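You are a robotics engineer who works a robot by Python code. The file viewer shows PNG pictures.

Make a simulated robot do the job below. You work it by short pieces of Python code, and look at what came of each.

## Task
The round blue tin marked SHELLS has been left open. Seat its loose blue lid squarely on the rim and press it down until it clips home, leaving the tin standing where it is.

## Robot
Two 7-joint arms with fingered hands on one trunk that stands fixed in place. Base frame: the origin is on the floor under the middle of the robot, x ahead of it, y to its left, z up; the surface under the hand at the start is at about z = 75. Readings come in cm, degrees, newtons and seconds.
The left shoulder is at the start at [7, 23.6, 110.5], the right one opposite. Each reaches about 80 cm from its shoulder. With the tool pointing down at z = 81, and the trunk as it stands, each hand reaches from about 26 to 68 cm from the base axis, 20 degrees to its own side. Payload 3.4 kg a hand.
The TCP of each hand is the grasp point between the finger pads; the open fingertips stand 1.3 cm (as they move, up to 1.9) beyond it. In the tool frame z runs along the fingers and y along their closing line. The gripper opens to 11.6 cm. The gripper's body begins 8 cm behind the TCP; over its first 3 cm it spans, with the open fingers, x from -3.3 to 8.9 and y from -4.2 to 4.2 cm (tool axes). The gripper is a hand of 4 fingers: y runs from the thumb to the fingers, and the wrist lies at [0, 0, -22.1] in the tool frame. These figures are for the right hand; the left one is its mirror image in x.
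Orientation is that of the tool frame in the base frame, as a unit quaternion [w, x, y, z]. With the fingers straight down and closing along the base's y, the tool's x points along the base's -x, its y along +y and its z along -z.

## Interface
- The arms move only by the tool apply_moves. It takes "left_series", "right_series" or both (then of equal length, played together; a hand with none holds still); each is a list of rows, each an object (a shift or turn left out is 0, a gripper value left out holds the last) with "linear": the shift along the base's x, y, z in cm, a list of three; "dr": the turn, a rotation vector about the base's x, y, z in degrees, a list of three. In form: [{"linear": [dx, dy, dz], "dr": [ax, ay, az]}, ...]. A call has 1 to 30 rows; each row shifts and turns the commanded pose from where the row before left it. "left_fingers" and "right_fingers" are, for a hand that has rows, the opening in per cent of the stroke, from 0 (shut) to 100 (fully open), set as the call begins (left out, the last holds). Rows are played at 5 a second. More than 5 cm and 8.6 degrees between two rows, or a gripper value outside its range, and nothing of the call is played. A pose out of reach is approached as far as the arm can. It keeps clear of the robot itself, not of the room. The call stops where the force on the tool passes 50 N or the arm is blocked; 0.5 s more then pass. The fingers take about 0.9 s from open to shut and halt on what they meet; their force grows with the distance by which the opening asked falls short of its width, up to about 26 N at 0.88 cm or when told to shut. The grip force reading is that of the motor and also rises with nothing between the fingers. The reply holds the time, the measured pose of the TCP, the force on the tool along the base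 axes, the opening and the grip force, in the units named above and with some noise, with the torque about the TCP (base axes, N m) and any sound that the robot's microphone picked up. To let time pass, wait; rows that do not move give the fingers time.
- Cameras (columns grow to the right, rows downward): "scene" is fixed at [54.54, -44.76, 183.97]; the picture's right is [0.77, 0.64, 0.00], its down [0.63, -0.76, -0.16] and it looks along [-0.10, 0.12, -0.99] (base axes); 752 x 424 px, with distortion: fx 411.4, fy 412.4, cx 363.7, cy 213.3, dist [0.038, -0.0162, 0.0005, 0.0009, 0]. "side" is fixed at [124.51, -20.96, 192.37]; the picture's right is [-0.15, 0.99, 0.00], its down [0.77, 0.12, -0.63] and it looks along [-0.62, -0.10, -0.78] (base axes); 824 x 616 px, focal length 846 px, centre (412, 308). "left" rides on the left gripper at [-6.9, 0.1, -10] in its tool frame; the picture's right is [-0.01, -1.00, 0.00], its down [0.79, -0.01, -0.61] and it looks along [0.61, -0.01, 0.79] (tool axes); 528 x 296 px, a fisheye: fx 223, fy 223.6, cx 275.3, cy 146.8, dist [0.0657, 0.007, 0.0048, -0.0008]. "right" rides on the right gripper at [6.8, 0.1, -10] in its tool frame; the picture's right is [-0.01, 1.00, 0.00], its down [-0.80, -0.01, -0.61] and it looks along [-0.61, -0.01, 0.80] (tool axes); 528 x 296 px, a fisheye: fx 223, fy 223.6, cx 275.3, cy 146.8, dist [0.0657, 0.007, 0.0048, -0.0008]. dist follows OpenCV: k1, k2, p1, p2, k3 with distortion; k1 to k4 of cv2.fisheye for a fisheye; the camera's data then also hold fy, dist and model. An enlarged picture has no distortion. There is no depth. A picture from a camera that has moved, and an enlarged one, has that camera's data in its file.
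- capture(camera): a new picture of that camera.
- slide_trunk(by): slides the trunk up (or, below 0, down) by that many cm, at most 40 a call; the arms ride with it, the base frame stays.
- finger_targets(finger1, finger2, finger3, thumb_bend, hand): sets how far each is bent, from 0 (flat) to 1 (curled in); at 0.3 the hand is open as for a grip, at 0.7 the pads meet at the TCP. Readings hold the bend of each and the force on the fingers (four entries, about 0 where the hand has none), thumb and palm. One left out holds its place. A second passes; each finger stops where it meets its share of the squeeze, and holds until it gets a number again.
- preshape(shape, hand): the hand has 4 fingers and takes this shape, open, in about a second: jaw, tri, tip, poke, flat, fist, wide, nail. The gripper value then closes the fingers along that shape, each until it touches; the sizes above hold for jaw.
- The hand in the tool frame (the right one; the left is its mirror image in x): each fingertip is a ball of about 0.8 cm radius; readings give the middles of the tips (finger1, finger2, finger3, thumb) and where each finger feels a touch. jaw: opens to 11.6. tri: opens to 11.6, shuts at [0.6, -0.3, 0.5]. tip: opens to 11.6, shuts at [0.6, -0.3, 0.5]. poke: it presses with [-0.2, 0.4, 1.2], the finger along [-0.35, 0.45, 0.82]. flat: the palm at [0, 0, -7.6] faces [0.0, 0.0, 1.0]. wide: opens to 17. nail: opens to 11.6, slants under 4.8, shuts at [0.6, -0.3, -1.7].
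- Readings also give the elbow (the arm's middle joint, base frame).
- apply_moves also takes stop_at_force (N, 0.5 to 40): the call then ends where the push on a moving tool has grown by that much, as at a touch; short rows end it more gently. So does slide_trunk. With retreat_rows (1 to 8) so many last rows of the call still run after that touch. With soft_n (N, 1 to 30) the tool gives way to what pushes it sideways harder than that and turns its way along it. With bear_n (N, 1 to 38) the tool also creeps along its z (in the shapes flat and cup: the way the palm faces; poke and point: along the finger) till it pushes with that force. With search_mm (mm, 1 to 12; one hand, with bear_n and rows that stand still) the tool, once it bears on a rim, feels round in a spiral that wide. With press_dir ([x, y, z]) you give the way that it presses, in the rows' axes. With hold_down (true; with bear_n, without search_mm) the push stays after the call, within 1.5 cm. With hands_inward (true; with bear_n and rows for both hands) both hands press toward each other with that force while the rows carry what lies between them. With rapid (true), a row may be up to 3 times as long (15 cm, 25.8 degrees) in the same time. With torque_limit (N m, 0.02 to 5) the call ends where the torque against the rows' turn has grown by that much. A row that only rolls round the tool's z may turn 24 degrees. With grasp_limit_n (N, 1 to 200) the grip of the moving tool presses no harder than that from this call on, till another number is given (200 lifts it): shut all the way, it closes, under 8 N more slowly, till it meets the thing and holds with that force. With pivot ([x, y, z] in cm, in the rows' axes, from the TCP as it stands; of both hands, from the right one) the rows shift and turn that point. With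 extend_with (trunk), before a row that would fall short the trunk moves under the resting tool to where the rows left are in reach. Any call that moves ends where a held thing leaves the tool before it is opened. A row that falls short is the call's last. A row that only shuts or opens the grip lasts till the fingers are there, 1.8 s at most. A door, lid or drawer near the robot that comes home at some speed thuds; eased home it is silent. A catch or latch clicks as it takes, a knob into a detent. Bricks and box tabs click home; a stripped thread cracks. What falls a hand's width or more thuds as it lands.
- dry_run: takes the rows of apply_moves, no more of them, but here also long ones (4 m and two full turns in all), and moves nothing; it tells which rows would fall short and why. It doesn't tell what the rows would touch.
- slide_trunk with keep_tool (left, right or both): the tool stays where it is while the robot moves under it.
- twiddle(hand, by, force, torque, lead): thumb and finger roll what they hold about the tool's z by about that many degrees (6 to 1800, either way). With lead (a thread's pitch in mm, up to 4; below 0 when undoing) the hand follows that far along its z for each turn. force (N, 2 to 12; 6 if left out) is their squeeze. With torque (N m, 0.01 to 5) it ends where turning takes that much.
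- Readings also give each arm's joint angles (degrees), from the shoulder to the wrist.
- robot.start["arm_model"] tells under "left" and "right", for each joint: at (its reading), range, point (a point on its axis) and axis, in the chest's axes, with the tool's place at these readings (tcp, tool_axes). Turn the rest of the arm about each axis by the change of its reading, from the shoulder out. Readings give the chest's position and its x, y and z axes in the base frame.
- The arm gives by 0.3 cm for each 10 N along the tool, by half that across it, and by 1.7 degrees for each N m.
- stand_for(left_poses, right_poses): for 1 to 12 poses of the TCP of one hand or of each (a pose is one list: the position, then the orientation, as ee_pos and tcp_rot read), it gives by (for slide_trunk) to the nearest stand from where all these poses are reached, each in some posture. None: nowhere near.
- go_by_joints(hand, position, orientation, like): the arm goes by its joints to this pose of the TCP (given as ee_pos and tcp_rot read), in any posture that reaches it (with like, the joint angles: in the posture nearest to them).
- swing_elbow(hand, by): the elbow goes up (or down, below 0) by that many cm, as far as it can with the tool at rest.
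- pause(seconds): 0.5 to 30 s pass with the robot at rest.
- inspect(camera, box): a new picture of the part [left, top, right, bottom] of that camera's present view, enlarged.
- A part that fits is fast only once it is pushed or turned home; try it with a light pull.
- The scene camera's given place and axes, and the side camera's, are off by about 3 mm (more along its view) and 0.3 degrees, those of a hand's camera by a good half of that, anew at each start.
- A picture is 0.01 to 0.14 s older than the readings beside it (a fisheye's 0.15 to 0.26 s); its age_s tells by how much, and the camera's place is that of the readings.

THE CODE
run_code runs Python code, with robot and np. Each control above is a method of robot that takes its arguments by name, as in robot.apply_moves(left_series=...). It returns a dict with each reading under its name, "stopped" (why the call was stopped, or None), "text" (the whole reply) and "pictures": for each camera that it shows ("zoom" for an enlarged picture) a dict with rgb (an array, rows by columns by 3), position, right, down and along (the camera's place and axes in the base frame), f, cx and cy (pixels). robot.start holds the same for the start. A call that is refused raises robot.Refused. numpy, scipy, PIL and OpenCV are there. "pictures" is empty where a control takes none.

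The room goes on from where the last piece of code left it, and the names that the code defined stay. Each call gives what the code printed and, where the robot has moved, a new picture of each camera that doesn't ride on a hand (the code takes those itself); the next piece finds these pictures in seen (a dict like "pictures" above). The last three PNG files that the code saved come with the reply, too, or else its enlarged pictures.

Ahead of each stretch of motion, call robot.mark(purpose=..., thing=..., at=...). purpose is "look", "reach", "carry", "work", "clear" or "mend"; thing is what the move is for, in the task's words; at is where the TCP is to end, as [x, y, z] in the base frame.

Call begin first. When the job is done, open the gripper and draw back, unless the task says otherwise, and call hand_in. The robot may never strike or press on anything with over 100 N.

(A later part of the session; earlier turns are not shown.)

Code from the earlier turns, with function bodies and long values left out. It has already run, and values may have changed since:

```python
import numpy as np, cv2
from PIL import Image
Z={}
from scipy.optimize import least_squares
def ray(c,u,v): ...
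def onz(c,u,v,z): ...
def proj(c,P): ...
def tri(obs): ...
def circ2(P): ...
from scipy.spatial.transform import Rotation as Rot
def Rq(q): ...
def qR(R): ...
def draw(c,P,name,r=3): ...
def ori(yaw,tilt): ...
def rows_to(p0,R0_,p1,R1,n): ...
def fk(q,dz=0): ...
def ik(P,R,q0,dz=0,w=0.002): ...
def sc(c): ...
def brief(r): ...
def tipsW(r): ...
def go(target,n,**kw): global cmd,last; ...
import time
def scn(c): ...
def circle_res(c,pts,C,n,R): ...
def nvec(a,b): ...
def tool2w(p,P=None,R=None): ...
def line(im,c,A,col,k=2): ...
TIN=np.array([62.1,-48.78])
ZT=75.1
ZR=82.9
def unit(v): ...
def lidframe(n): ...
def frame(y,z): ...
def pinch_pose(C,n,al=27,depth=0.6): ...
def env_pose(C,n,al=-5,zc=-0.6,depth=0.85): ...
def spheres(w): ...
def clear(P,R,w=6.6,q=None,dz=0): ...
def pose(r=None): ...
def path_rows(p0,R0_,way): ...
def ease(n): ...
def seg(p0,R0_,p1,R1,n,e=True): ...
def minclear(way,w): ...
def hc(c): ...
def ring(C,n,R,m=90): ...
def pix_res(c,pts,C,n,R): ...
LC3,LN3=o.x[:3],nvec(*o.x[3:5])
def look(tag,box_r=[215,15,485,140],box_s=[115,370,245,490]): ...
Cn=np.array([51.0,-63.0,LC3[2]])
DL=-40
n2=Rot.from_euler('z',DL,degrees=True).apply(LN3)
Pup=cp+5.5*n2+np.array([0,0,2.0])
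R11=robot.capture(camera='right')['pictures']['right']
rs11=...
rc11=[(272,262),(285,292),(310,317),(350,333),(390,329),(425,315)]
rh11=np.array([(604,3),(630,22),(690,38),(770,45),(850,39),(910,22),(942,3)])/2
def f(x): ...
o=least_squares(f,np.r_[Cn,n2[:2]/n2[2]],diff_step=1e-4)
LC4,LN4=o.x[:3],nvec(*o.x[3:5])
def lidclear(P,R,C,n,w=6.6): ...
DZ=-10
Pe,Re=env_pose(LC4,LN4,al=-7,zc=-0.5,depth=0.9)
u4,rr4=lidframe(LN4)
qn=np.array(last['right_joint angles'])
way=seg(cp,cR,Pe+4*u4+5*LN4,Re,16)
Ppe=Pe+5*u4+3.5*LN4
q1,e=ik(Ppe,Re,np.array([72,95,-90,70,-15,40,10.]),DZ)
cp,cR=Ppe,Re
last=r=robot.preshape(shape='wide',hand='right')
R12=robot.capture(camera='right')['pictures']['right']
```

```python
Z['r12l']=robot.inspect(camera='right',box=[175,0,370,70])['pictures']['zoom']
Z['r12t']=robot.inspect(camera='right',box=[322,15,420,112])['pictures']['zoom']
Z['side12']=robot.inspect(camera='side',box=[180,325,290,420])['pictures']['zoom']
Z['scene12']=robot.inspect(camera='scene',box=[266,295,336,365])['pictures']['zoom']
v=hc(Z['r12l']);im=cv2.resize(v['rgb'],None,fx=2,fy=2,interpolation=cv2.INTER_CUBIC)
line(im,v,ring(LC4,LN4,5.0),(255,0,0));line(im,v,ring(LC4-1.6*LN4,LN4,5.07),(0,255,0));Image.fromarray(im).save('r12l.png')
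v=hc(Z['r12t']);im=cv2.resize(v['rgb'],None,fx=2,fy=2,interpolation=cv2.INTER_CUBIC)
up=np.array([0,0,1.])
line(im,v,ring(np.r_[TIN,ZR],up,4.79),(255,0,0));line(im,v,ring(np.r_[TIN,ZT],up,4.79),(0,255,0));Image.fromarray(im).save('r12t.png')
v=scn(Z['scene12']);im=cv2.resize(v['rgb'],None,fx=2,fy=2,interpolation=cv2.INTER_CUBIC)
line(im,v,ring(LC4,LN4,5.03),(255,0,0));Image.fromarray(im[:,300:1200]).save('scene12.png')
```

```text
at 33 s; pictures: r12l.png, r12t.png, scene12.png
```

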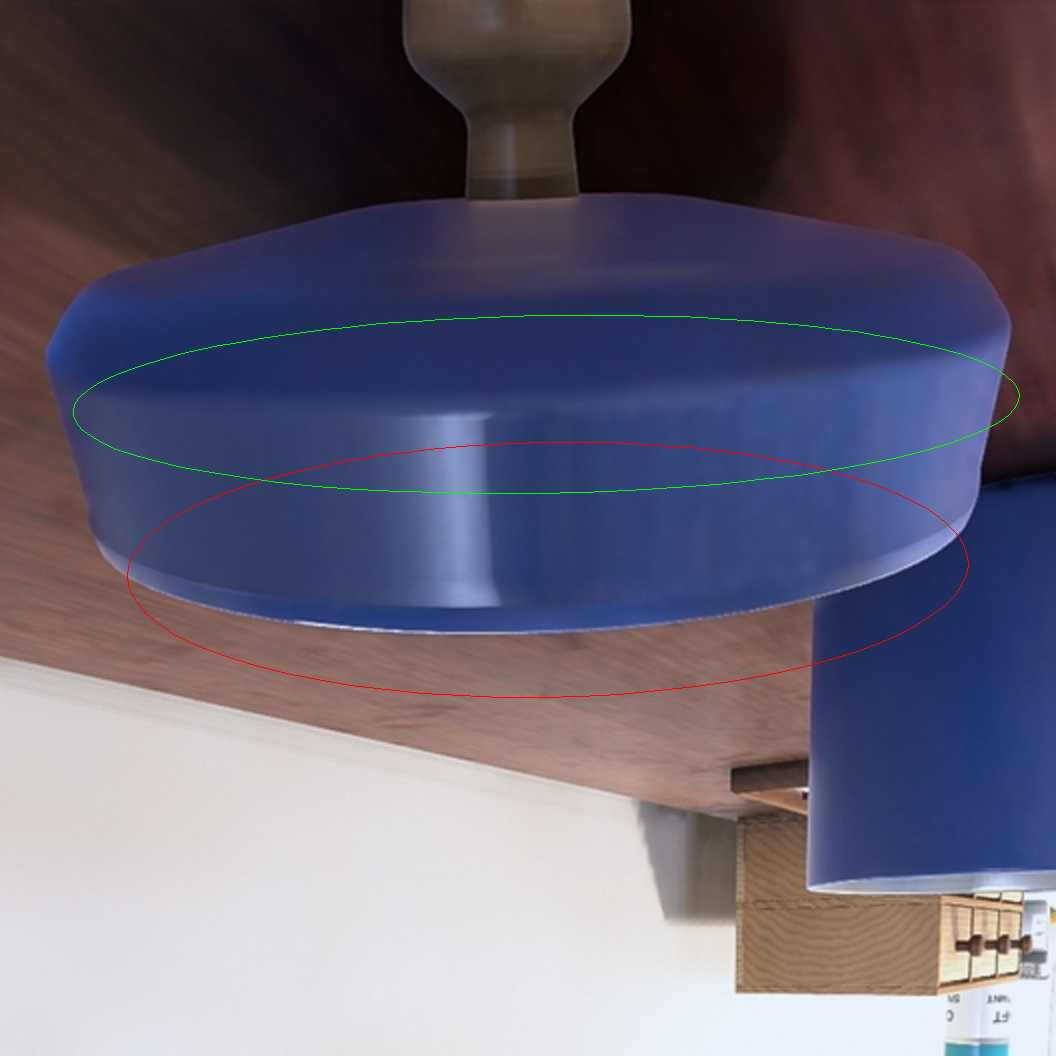

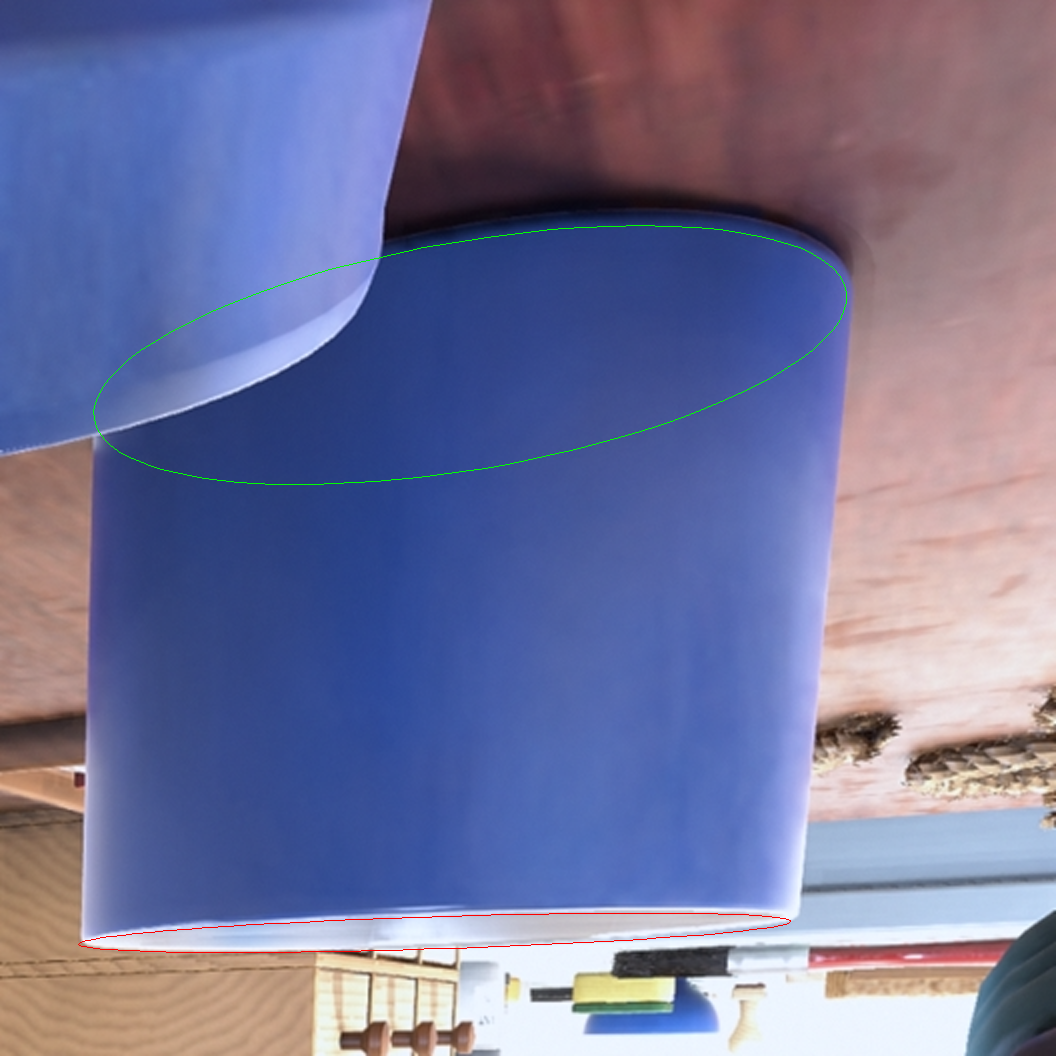

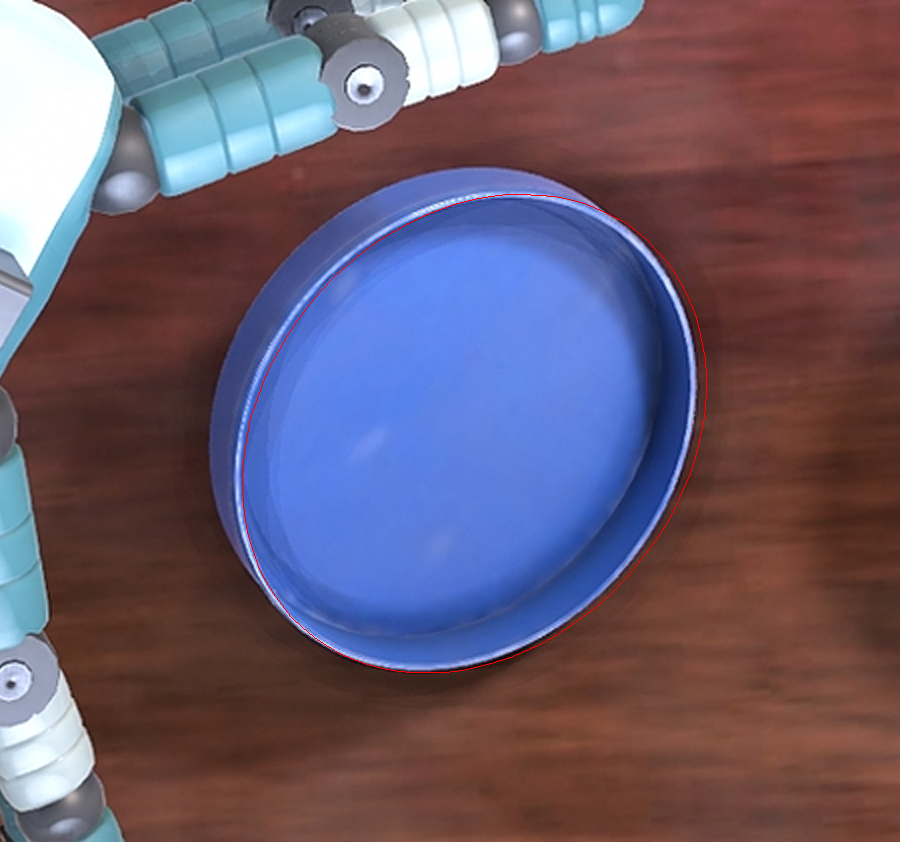

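```python
rh12=np.array([(105,553),(140,580),(200,602),(300,622),(400,631),(500,633),(600,628),(700,617),(800,600),(880,578),(940,553),(968,525)])/2
rc12=(np.array([(238,480),(248,400),(285,320),(350,252),(430,208),(510,194),(590,206),(650,250),(685,310),(696,390),(682,470),(640,548),(575,615),(500,657),(420,670),(340,652),(280,607),(248,545)])+[300,0])/2
def f(x):
    n=nvec(*x[3:5])
    return np.r_[0.3*np.array(circle_res(sc(Z['side11']),rs11,x[:3],n,5.03)),0.3*np.array(circle_res(scn(Z['scene12']),rc12,x[:3],n,4.99)),pix_res(hc(Z['r12l']),rh12,x[:3],n,5.0)]
o=least_squares(f,np.r_[LC4-0.4*LN4,LN4[:2]/LN4[2]],diff_step=1e-4)
LC5,LN5=o.x[:3],nvec(*o.x[3:5]);print(LC5,LN5,np.degrees(np.arccos(LN5[2])),np.degrees(np.arctan2(LN5[1],LN5[0])),o.fun.round(2))
v=hc(Z['r12l']);im=cv2.resize(v['rgb'],None,fx=2,fy=2,interpolation=cv2.INTER_CUBIC)
line(im,v,ring(LC5,LN5,5.0),(255,0,0));line(im,v,ring(LC5-1.6*LN5,LN5,5.07),(0,255,0));line(im,v,ring(LC5-2.55*LN5,LN5,0.6),(0,255,0));Image.fromarray(im).save('r12l.png')
ZT=75.0;ZR=82.85
for al in (-7,-5):
    Pe,Re=env_pose(LC5,LN5,al=al,zc=-0.2,depth=0.85)
    print(al,Pe,clear(Pe,Re,9.3),(Re*cR.inv()).as_rotvec(degrees=True))
```

```text
[ 50.81 -62.83  78.89] [0.54 0.12 0.83] 33.76122114293454 12.29792881580244 [ 0.    0.   -0.01  0.    0.01 -0.   -0.01 -0.    0.01 -0.   -0.   -0.
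  0.   -0.01 -0.03 -0.03 -0.01 -0.03 -0.02 -0.   -0.01 -0.01 -0.01  0.02
  0.02  0.02  0.    0.01 -0.   -0.    0.01  0.   -0.01 -0.01 -0.02  0.06
  0.    0.01  0.    0.01  0.01  0.    0.02  0.01  0.01  0.02  0.01]
-7 [ 51.36 -62.71  79.79] {'table': 0.9, 'tin': 6.6, 'board': 4.5, 'gun': 16.4, 'wall': 14.5} [ 0.29 -1.4   1.48]
-5 [ 51.41 -62.7   79.75] {'table': 1.3, 'tin': 6.5, 'board': 4.6, 'gun': 16.9, 'wall': 14.4} [-0.12  0.56  1.48]
at 33 s; pictures: r12l.png
```

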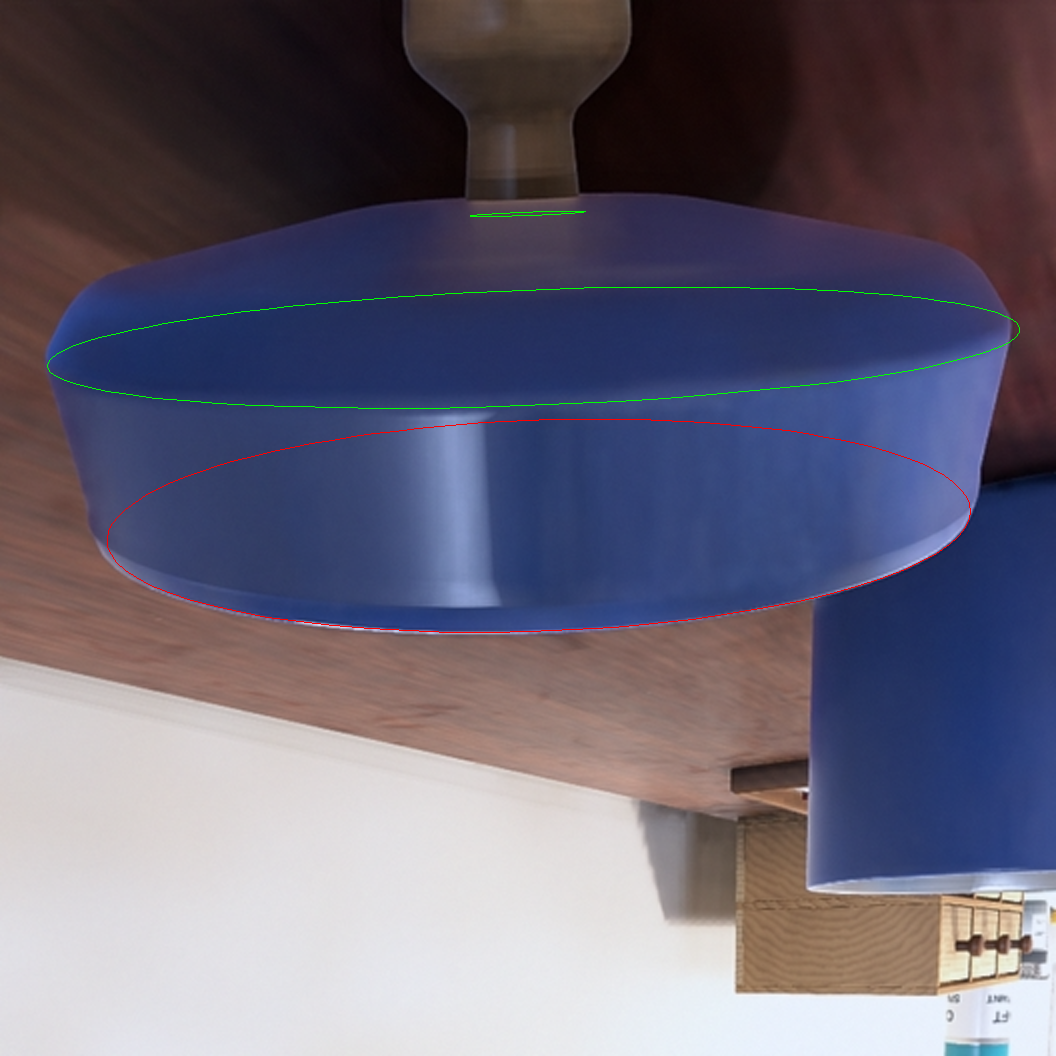

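```python
Pe,Re=env_pose(LC5,LN5,al=-6,zc=-0.2,depth=0.88)
robot.mark(purpose='mend',thing='blue lid',at=[float(x) for x in Pe])
way=seg(cp,cR,Pe,Re,7)
print(minclear(way,9.3))
last=r=robot.apply_moves(right_series=path_rows(cp,cR,way)+[{'linear':[0,0,0]}],stop_at_force=4,grasp_limit_n=14);cp,cR=Pe,Re
brief(r);print(Pe)
R13=robot.capture(camera='right')['pictures']['right']
Image.fromarray(R13['rgb']).resize((1056,592),Image.LANCZOS).save('r13.png')
P_,R_=pose()
print('lid in tool',R_.inv().apply(LC5-0.88*LN5-P_),R_.inv().apply(LN5))
Z['r13']=robot.inspect(camera='right',box=[130,20,430,150])['pictures']['zoom']
v=hc(Z['r13']);im=cv2.resize(v['rgb'],None,fx=2,fy=2,interpolation=cv2.INTER_CUBIC)
line(im,v,ring(LC5,LN5,5.0),(255,0,0));line(im,v,ring(LC5-1.6*LN5,LN5,5.07),(0,255,0));Image.fromarray(im).save('r13z.png')
```

```text
{'table': 1.1, 'tin': 6.6, 'board': 4.5, 'gun': 16.7, 'wall': 14.4}
time 35.7
stopped None
right_ee_pos [51.4, -62.75, 79.7]
right_tcp_rot [0.513, -0.091, 0.851, 0.057]
right_force [0.0, 0.0, -0.5]
right_moment [0.02, 0.0, 0.02]
right_gripper_width 17.01
right_grip_force 0.0
right_bend [0.0, 0.0, 0.0, 0.0]
right_finger forces [0.0, 0.0, 0.0, 0.1, 0.0, 0.0]
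right_fingertips [[1.86, 9.35, -1.28], [-1.92, 9.54, -1.37], [-1.98, -9.39, -1.31], [1.86, -9.34, -1.32]]
right_joint angles [67.5, 94.5, -89.3, 69.0, -10.6, 37.0, 4.0]
["right joints allow a turn about the tool's z of: [170.0, -170.0]"]
[ 51.37 -62.71  79.75]
lid in tool [ 1.87  0.04 -0.24] [-0.99  0.    0.1 ]
at 36 s; pictures: scene, side, r13.png, r13z.png
```

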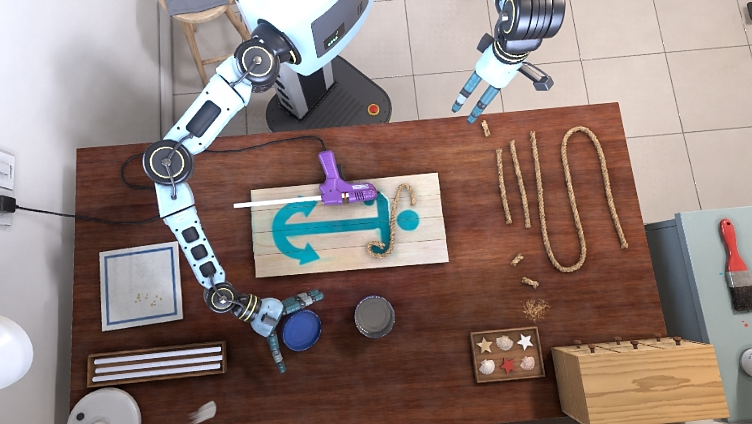

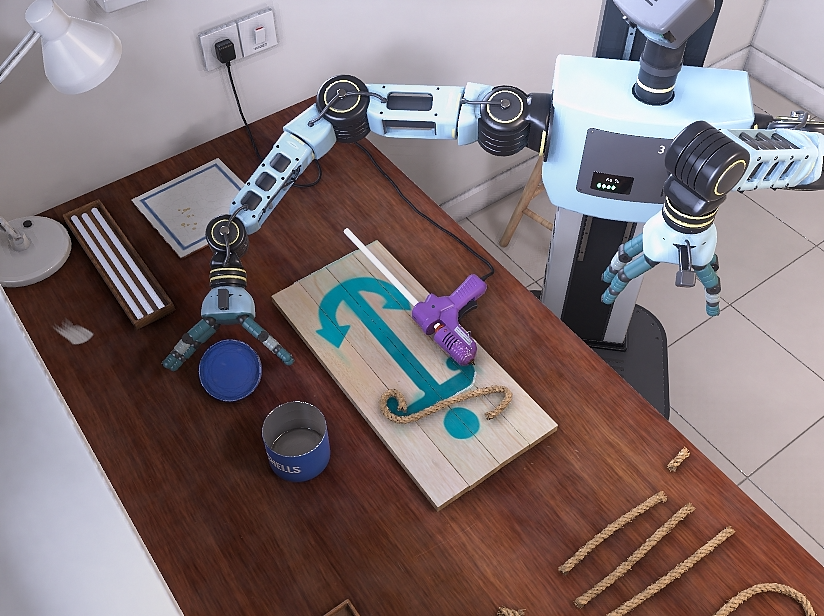

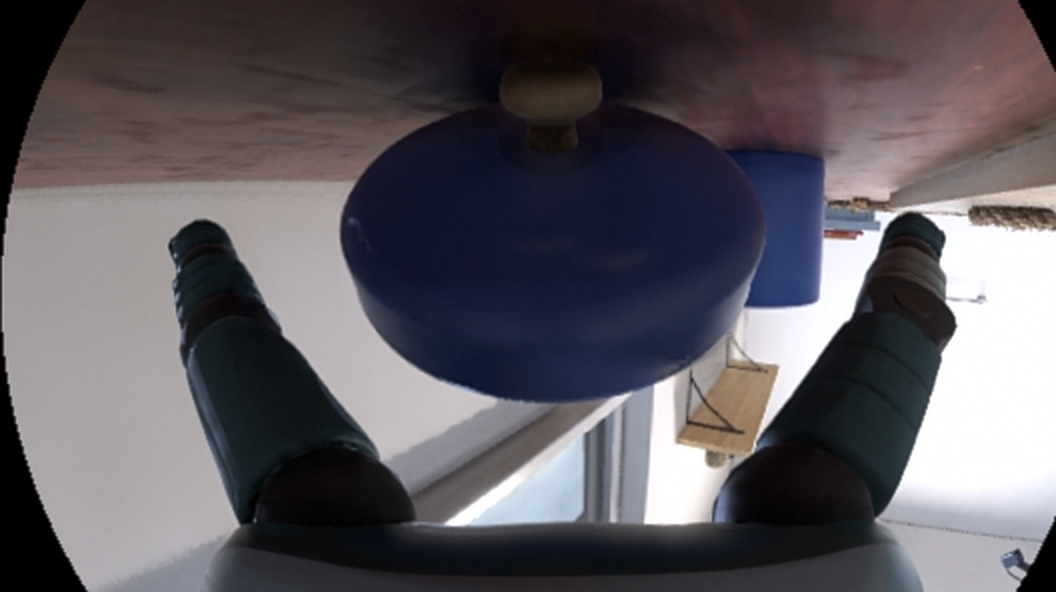

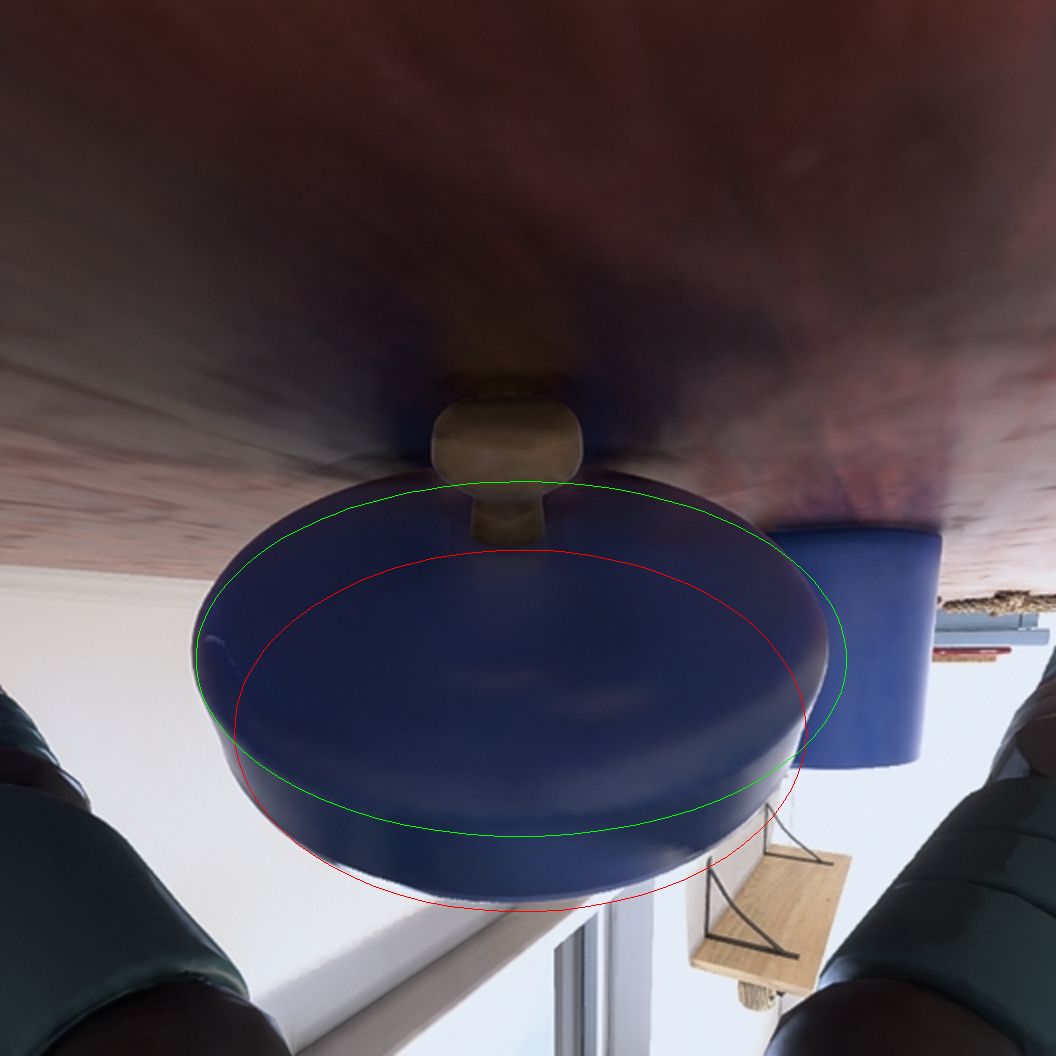

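```python
last=r=robot.finger_targets(finger1=0.5,thumb_bend=0.5,hand='right');brief(r)
last=r=robot.pause(seconds=0.6);brief(r)
Z['r14a']=robot.inspect(camera='right',box=[130,20,430,150])['pictures']['zoom']
Z['side14a']=robot.inspect(camera='side',box=[180,315,290,410])['pictures']['zoom']
last=r=robot.pause(seconds=1.5);brief(r)
Z['r14b']=robot.inspect(camera='right',box=[130,20,430,150])['pictures']['zoom']
Z['side14b']=robot.inspect(camera='side',box=[180,315,290,410])['pictures']['zoom']
Image.fromarray(cv2.resize(Z['r14b']['rgb'],None,fx=2,fy=2,interpolation=cv2.INTER_CUBIC)).save('r14b.png')
Image.fromarray(Z['side14b']['rgb']).save('side14b.png')
g=lambda k:cv2.cvtColor(Z[k]['rgb'],cv2.COLOR_RGB2GRAY)
Image.fromarray(np.dstack([g('side14a'),g('side14b'),g('side14b')])).save('diff14.png')
```

```text
time 37.2
stopped None
right_ee_pos [51.36, -62.7, 79.66]
right_tcp_rot [0.513, -0.091, 0.851, 0.057]
right_force [-0.8, 0.0, 0.1]
right_moment [-0.02, -0.06, 0.01]
right_gripper_width 10.6
right_grip_force 1.4
right_bend [0.28, 0.0, 0.0, 0.34]
right_finger forces [1.6, 0.0, 0.0, 0.1, 1.7, 0.0]
right_fingertips [[1.86, 6.86, 0.43], [-1.92, 9.54, -1.37], [-1.98, -9.39, -1.31], [1.93, -5.34, 0.7]]
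right_joint angles [67.5, 94.6, -89.3, 69.3, -10.5, 36.8, 3.9]
[]
time 37.8
stopped None
right_ee_pos [51.27, -62.66, 79.72]
right_tcp_rot [0.513, -0.091, 0.851, 0.057]
right_force [0.0, 0.4, 0.1]
right_moment [0.01, 0.02, -0.01]
right_gripper_width 9.19
right_grip_force 0.1
right_bend [0.3, 0.0, 0.0, 0.41]
right_finger forces [0.0, 0.0, 0.0, 0.1, 0.0, 0.0]
right_fingertips [[1.88, 6.66, 0.48], [-1.92, 9.54, -1.37], [-1.98, -9.39, -1.31], [1.77, -4.11, 0.73]]
right_joint angles [67.5, 94.6, -89.3, 69.3, -10.5, 36.8, 3.9]
[]
time 39.4
stopped None
right_ee_pos [51.26, -62.66, 79.73]
right_tcp_rot [0.513, -0.091, 0.851, 0.057]
right_force [-1.1, 0.1, -0.7]
right_moment [0.01, -0.02, 0.0]
right_gripper_width 8.35
right_grip_force 0.0
right_bend [0.33, 0.0, 0.0, 0.51]
right_finger forces [0.1, 0.0, 0.0, 0.1, 0.0, 0.1]
right_fingertips [[1.89, 6.19, 0.6], [-1.92, 9.54, -1.37], [-1.98, -9.39, -1.31], [1.93, -3.66, 0.48]]
right_joint angles [67.5, 94.6, -89.3, 69.3, -10.5, 36.8, 4.0]
[]
at 39 s; pictures: scene, side, r14b.png, side14b.png, diff14.png
```

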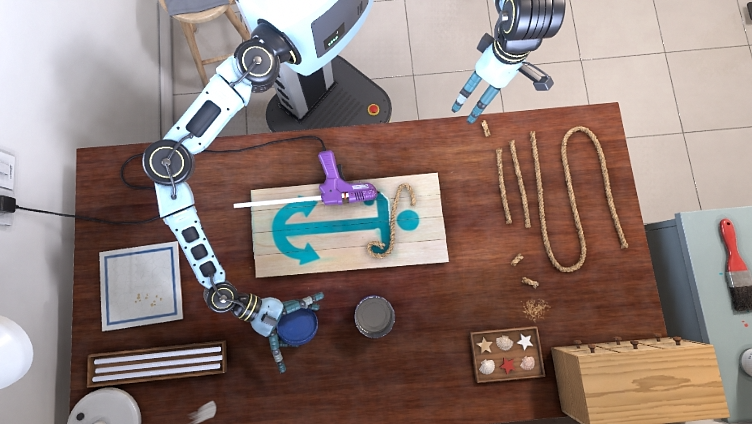

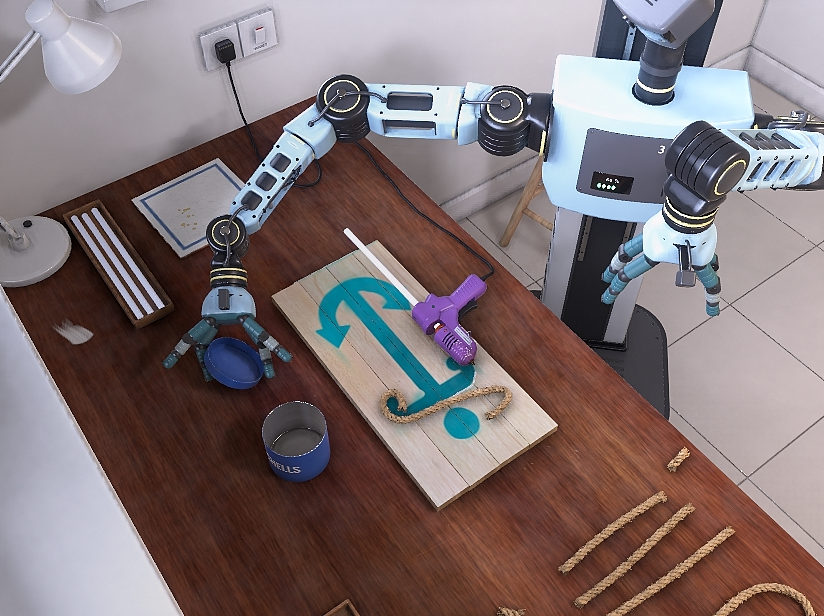

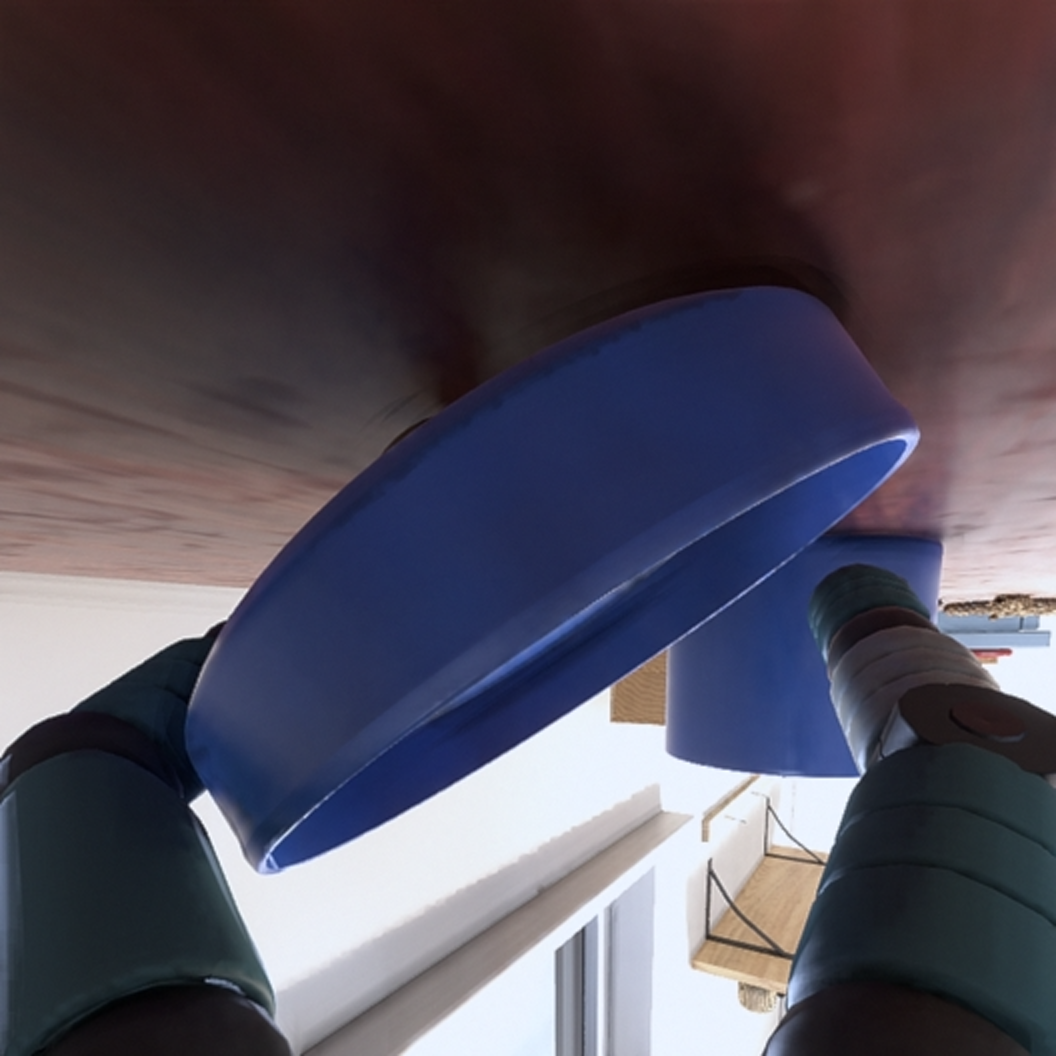

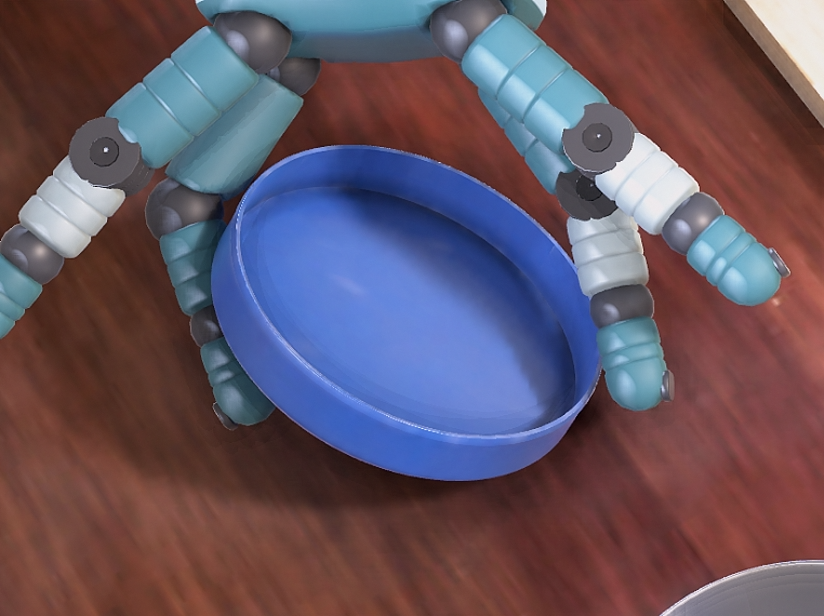

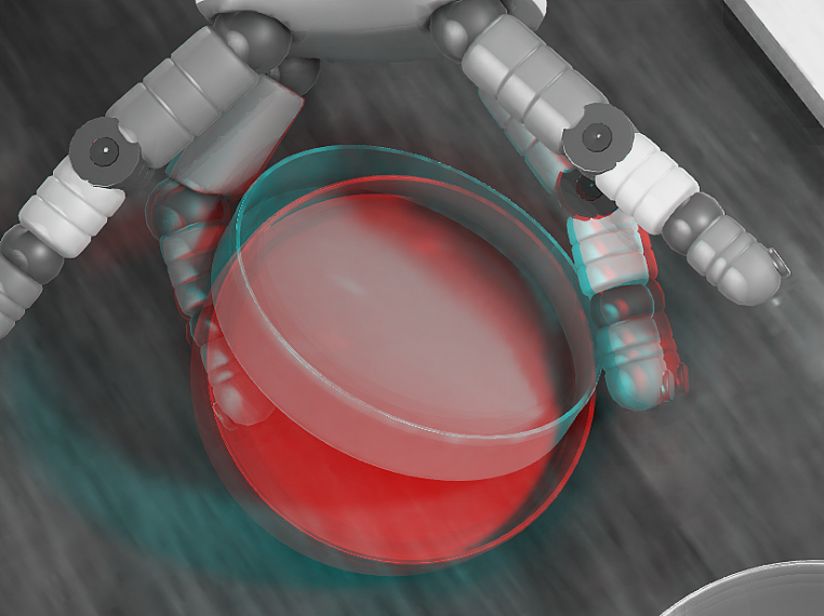

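```python
time.sleep(2.0)
Z['side15']=robot.inspect(camera='side',box=[180,315,290,410])['pictures']['zoom']
Z['scene15']=robot.inspect(camera='scene',box=[256,285,336,365])['pictures']['zoom']
R15=robot.capture(camera='right')['pictures']['right']
Image.fromarray(R15['rgb']).resize((1056,592),Image.LANCZOS).save('r15.png')
Image.fromarray(Z['side15']['rgb']).save('side15.png')
Image.fromarray(cv2.resize(Z['scene15']['rgb'],None,fx=2,fy=2,interpolation=cv2.INTER_CUBIC)[:,300:1200]).save('scene15.png')
print(np.abs(Z['side15']['rgb'].astype(int)-Z['side14b']['rgb']).mean())
```

```text
0.7994164512671794
at 39 s; pictures: r15.png, side15.png, scene15.png
```

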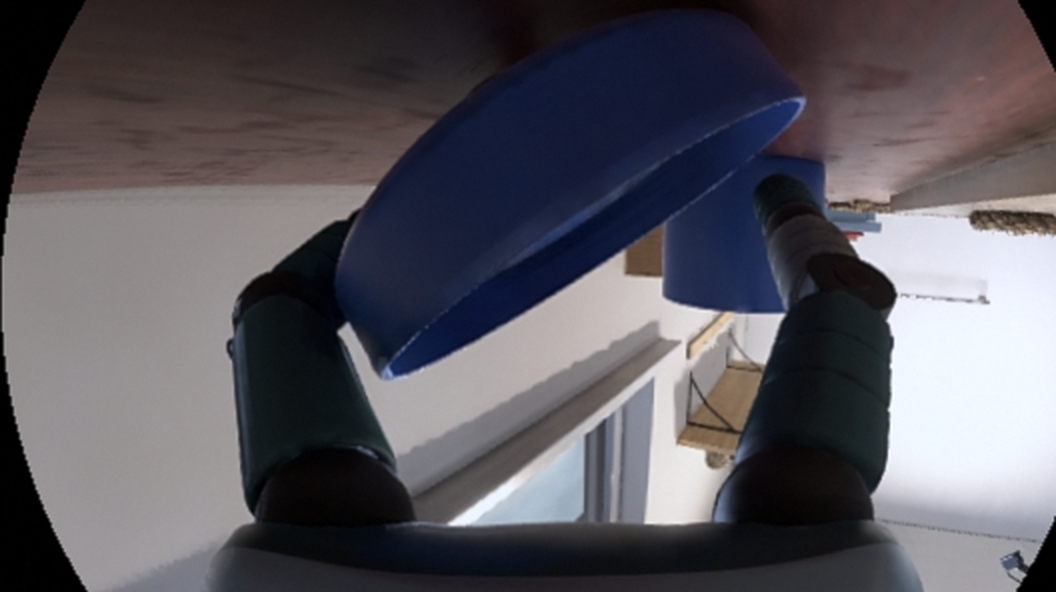

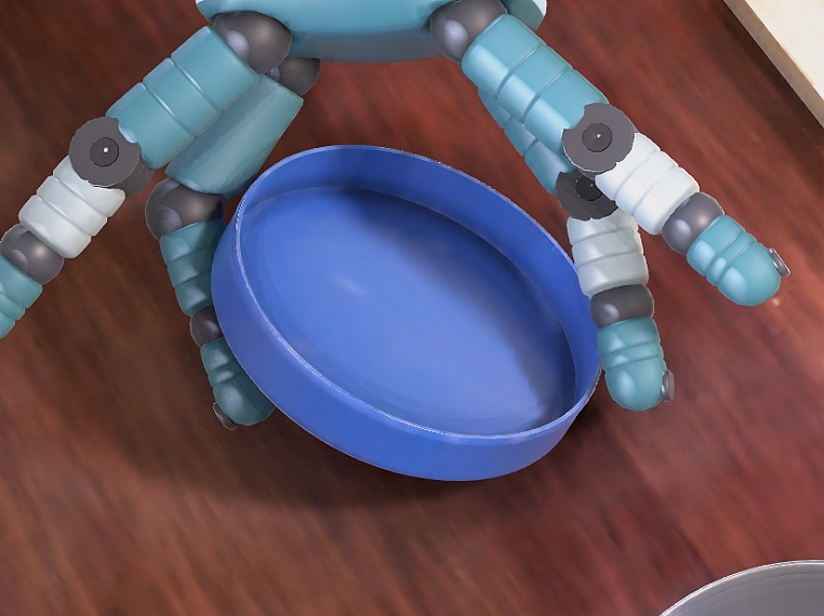

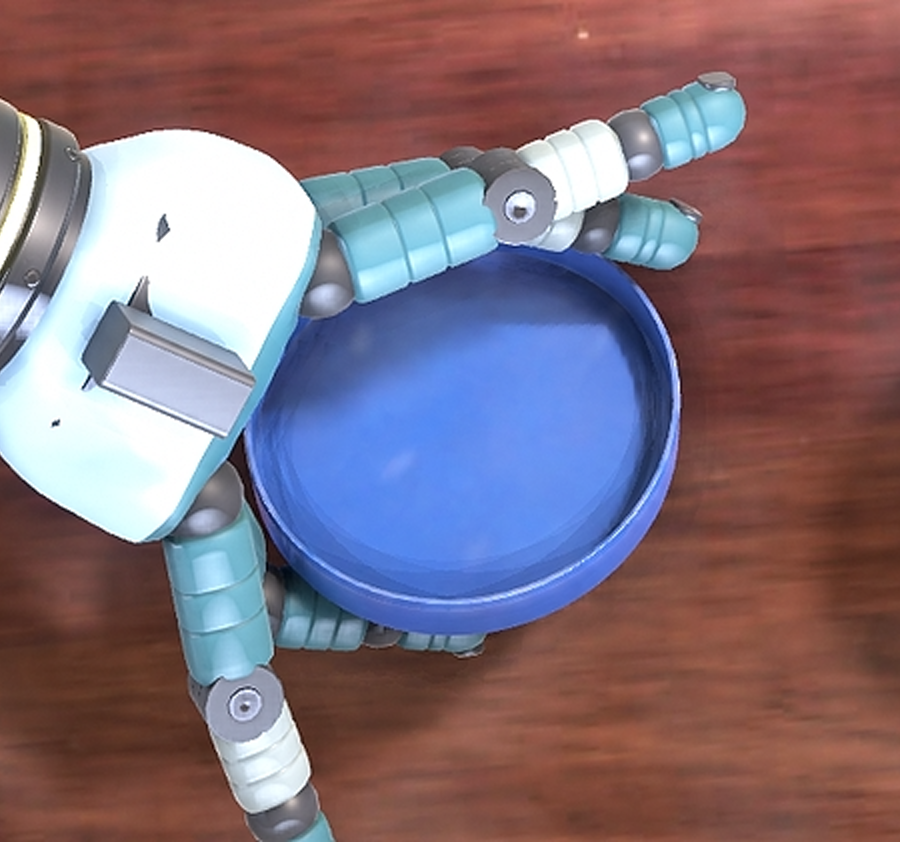

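```python
rs15=[(237,222),(248,186),(285,157),(350,145),(420,156),(490,187),(545,232),(598,378),(580,408),(540,431),(480,437),(400,420),(330,382),(275,325),(246,270)]
rc15=(np.array([(246,440),(258,495),(300,550),(360,585),(440,601),(520,593),(590,565),(645,510),(676,440),(675,370),(645,310)])+[300,0])/2
rh15=np.array([(390,377),(440,355),(500,327),(560,293),(620,253),(680,210),(740,166),(785,128),(803,103),(785,99),(740,120),(680,158),(620,198),(470,295),(420,335)])/2
def f(x):
    n=nvec(*x[3:5])
    return np.r_[0.5*np.array(circle_res(sc(Z['side15']),rs15,x[:3],n,5.0)),0.5*np.array(circle_res(scn(Z['scene15']),rc15,x[:3],n,4.99)),pix_res(hc(R15),rh15,x[:3],n,4.97)]
o=least_squares(f,np.r_[49,-61.5,78.9,-0.15,0.6],diff_step=1e-4)
LC6,LN6=o.x[:3],nvec(*o.x[3:5]);print(LC6,LN6,np.degrees(np.arccos(LN6[2])),np.degrees(np.arctan2(LN6[1],LN6[0])),o.fun.round(2))
apex=lambda C,n:C-n*(C[2]-ZT)/n[2]
print(apex(LC5,LN5),apex(LC6,LN6))
P_,R_=pose();print(R_.inv().apply(LC6-P_),R_.inv().apply(LN6));print(tipsW(last))
```

```text
[ 48.6  -62.33  78.96] [-0.3   0.48  0.82] 34.55375852179072 122.42243672663861 [ 0.01  0.04  0.02 -0.02 -0.02 -0.01 -0.05 -0.02 -0.   -0.01 -0.03 -0.02
 -0.01 -0.06 -0.05  0.    0.03  0.   -0.04 -0.05 -0.01  0.06  0.05  0.04
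 -0.01 -0.09  0.04  0.1   0.    0.05  0.03  0.    0.    0.    0.02  0.07
  0.04  0.06  0.12  0.02  0.04]
[ 48.27 -63.38  75.  ] [ 50.06 -64.63  75.  ]
[ 1.86  0.89 -1.87] [-0.64  0.54 -0.56]
[[ 49.59 -56.68  77.8 ]
 [ 48.92 -53.42  82.1 ]
 [ 53.04 -71.89  82.06]
 [ 51.58 -66.33  77.79]]
at 39 s; pictures: none, as the robot has not moved
```

```python
def spheres(w):
    ky=np.interp(w,[0.7,3.0,6.6,9.3],[4.3,5.0,5.43,6.35]);kz=np.interp(w,[0.7,3.0,6.6,9.3],[-3.4,-4.0,-4.3,-5.3]);tz=np.interp(w,[6.6,9.3],[0.5,-1.3])
    S=[]
    for x in (1.9,-1.9):
        for sg in (1,-1):
            S+=[((x,sg*(w+(ky-w)*a),tz+(kz-tz)*a),rad) for a,rad in ((0,0.8),(0.25,0.8),(0.5,0.85),(0.75,0.9),(1,1.05))]
            S+=[((x,sg*(ky+(2.8-ky)*a),kz+(-7.8-kz)*a),1.0) for a in (0.33,0.66,1)]
            S+=[((x,sg*2.8,-9),1.5),((x*0.8,sg*2.4,-11.5),1.7)]
        S+=[((x,0,-9),1.4)]
    S+=[((7.7,0,-11.1),2.0),((5,0,-11),1.0),((-4.4,0,-9.5),1.3),((-4.4,0,-11.5),1.3),((0,0,-15),3.6),((0,0,-18.5),4.2),((0,0,-22.1),5.0)]
    return S
def lidclear(P,R,C,n,w=6.6):
    m=99
    for p,rad in spheres(w):
        d=P+R.apply(p)-C;h=d@n;rr=np.linalg.norm(d-h*n)
        top=np.interp(rr,[0,1.2,4.6,5.08],[-2.6,-2.6,-2.05,-1.6])
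        m=min(m,np.hypot(max(0,rr-5.08),max(0,h,top-h))-rad)
    return round(m,2)
P6,Rp6=pinch_pose(LC6,LN6,depth=0.7);u6,rr6=lidframe(LN6)
Ppre6=P6+3.5*LN6-1.0*rr6
zt=cR.apply([0,0,1])
Pout=cp-3.0*zt+np.array([0,0,5.5])
Rout=seg(cp,cR,Pout,Rp6,10,e=False)[2][1]
wayA=seg(cp,cR,cp-1.5*zt+[0,0,0.3],cR,2,e=False);wayA+=seg(wayA[-1][0],cR,Pout,Rout,5,e=False)
print([lidclear(p,R,LC6,LN6,9.3) for p,R in [(cp,cR)]+wayA],minclear(wayA,9.3))
wayB=seg(Pout,Rout,Ppre6,Rp6,8)
for w in (9.3,6,2.3): print(w,[lidclear(p,R,LC6,LN6,w) for p,R in wayB],minclear(wayB,w))
print(Pout,Ppre6,P6)
# re-lean
C7=np.array([50.8,-62.8,LC6[2]]);az=np.radians(12);t=np.radians(34.3);N7=np.array([np.sin(t)*np.cos(az),np.sin(t)*np.sin(az),np.cos(t)]);u7,rr7=lidframe(N7)
a=np.radians(27);Rp7=frame([-np.sin(az),np.cos(az),0],-u7*np.cos(a)-N7*np.sin(a))
Ct=Rp6.inv().apply(LC6-P6);print('lid in tool',Ct,Rp6.inv().apply(LN6),Rp7.inv().apply(N7))
P7=C7-Rp7.apply(Ct)
wayC=seg(Ppre6,Rp6,P6,Rp6,2)+seg(P6,Rp6,P7,Rp7,10)
print(P7,minclear(wayC,0.7),np.degrees((Rp7*Rp6.inv()).magnitude()))
print(robot.dry_run(right_series=path_rows(cp,cR,wayA+wayB+wayC))['text'])
```

```text
[np.float64(0.97), np.float64(1.63), np.float64(2.36), np.float64(3.18), np.float64(4.18), np.float64(5.17), np.float64(6.2), np.float64(7.31)] {'table': 1.6, 'tin': 8.9, 'board': 4.1, 'gun': 16.5, 'wall': 15.7}
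9.3 [np.float64(7.45), np.float64(6.92), np.float64(6.2), np.float64(5.4), np.float64(4.6), np.float64(3.85), np.float64(3.23), np.float64(2.79)] {'table': 3.7, 'tin': 12.6, 'board': 5.1, 'gun': 18.6, 'wall': 16.3}
6 [np.float64(4.39), np.float64(4.6), np.float64(4.42), np.float64(3.84), np.float64(3.26), np.float64(2.73), np.float64(2.29), np.float64(1.98)] {'table': 4.9, 'tin': 11.4, 'board': 8.3, 'gun': 18.6, 'wall': 18.2}
2.3 [np.float64(2.67), np.float64(2.66), np.float64(2.65), np.float64(2.67), np.float64(2.69), np.float64(2.42), np.float64(2.16), np.float64(1.98)] {'table': 6.9, 'tin': 12.6, 'board': 8.5, 'gun': 18.6, 'wall': 20.8}
[ 48.77 -63.27  86.65] [ 48.92 -63.82  85.64] [ 50.82 -64.96  82.76]
lid in tool [1.28 4.97 0.13] [-0.89 -0.   -0.45] [-0.89  0.   -0.45]
[ 52.87 -67.44  79.69] {'table': 2.5, 'tin': 11.7, 'board': 9.6, 'gun': 18.8, 'wall': 14.8} 56.122306059278195
every row is in reach
right fingertips at the last pose, as now bent (base frame): [[50.2, -61.7, 78.3], [51.9, -58.0, 81.8], [55.8, -76.4, 81.8], [52.2, -71.4, 78.3]]
at 39 s; pictures: scene, side
```

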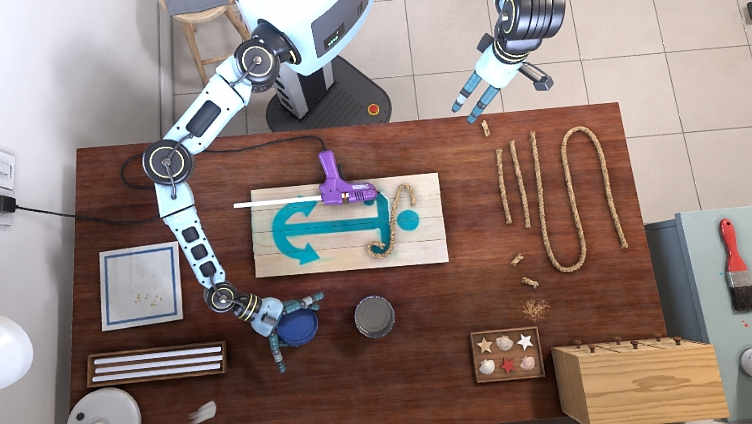

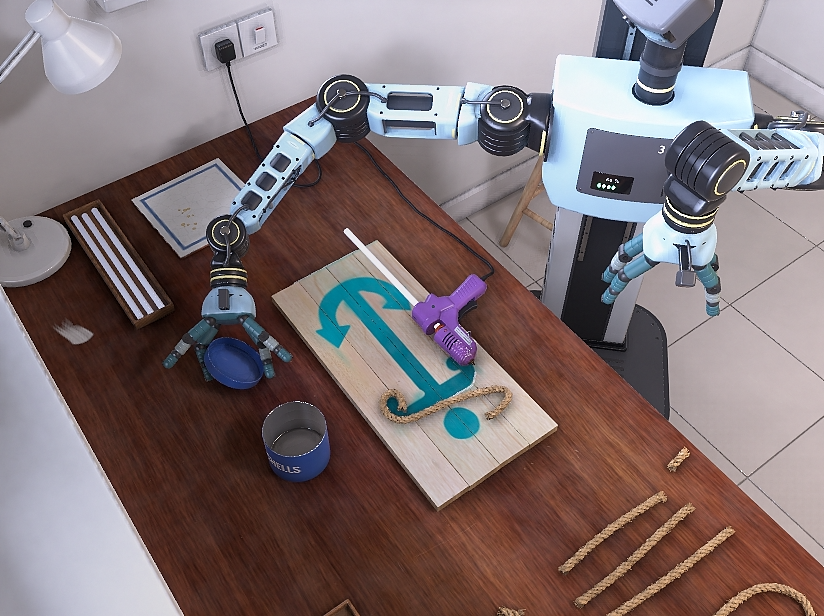

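```python
robot.mark(purpose='mend',thing='blue lid',at=[float(x) for x in P6])
last=r=robot.apply_moves(right_series=[{'linear':[0,0,0]}]*2+path_rows(cp,cR,wayA),right_fingers=100);cp,cR=wayA[-1]
print(r['stopped'],r['right_fingertips'])
if r['stopped'] is None:
    last=r=robot.apply_moves(right_series=path_rows(cp,cR,wayB)+[{'linear':[0,0,0]}],right_fingers=18);cp,cR=wayB[-1]
    brief(r)
R16=robot.capture(camera='right')['pictures']['right']
Image.fromarray(R16['rgb']).resize((1056,592),Image.LANCZOS).save('r16.png')
Z['r16']=robot.inspect(camera='right',box=[268,0,466,90])['pictures']['zoom']
v=hc(Z['r16']);im=cv2.resize(v['rgb'],None,fx=2,fy=2,interpolation=cv2.INTER_CUBIC)
line(im,v,ring(LC6,LN6,4.97),(255,0,0));line(im,v,ring(LC6-1.6*LN6,LN6,5.07),(0,255,0));Image.fromarray(im).save('r16z.png')
Z['side16']=robot.inspect(camera='side',box=[180,315,290,410])['pictures']['zoom']
v=sc(Z['side16']);im=v['rgb'].copy();line(im,v,ring(LC6,LN6,5.0),(255,0,0),1);Image.fromarray(im).save('side16.png')
```

```text
None [[1.85, 9.41, -1.36], [-1.89, 9.32, -1.19], [-1.9, -9.54, -1.38], [1.93, -9.29, -1.18]]
time 44.2
stopped None
right_ee_pos [48.92, -63.91, 85.58]
right_tcp_rot [0.551, -0.376, 0.738, -0.103]
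right_force [0.1, -0.5, -0.4]
right_moment [-0.02, -0.01, 0.0]
right_gripper_width 3.17
right_grip_force 0.1
right_bend [0.58, 0.58, 0.58, 0.6]
right_finger forces [0.1, 0.0, 0.0, 0.0, 0.0, 0.0]
right_fingertips [[1.88, 2.56, 0.47], [-1.88, 2.5, 0.49], [-1.84, -2.62, 0.45], [1.9, -2.42, 0.47]]
right_joint angles [74.0, 99.1, -89.8, 67.4, -8.9, 47.4, -36.0]
["right joints allow a turn about the tool's z of: [210.0, -140.0]"]
at 44 s; pictures: scene, side, r16.png, r16z.png, side16.png
```

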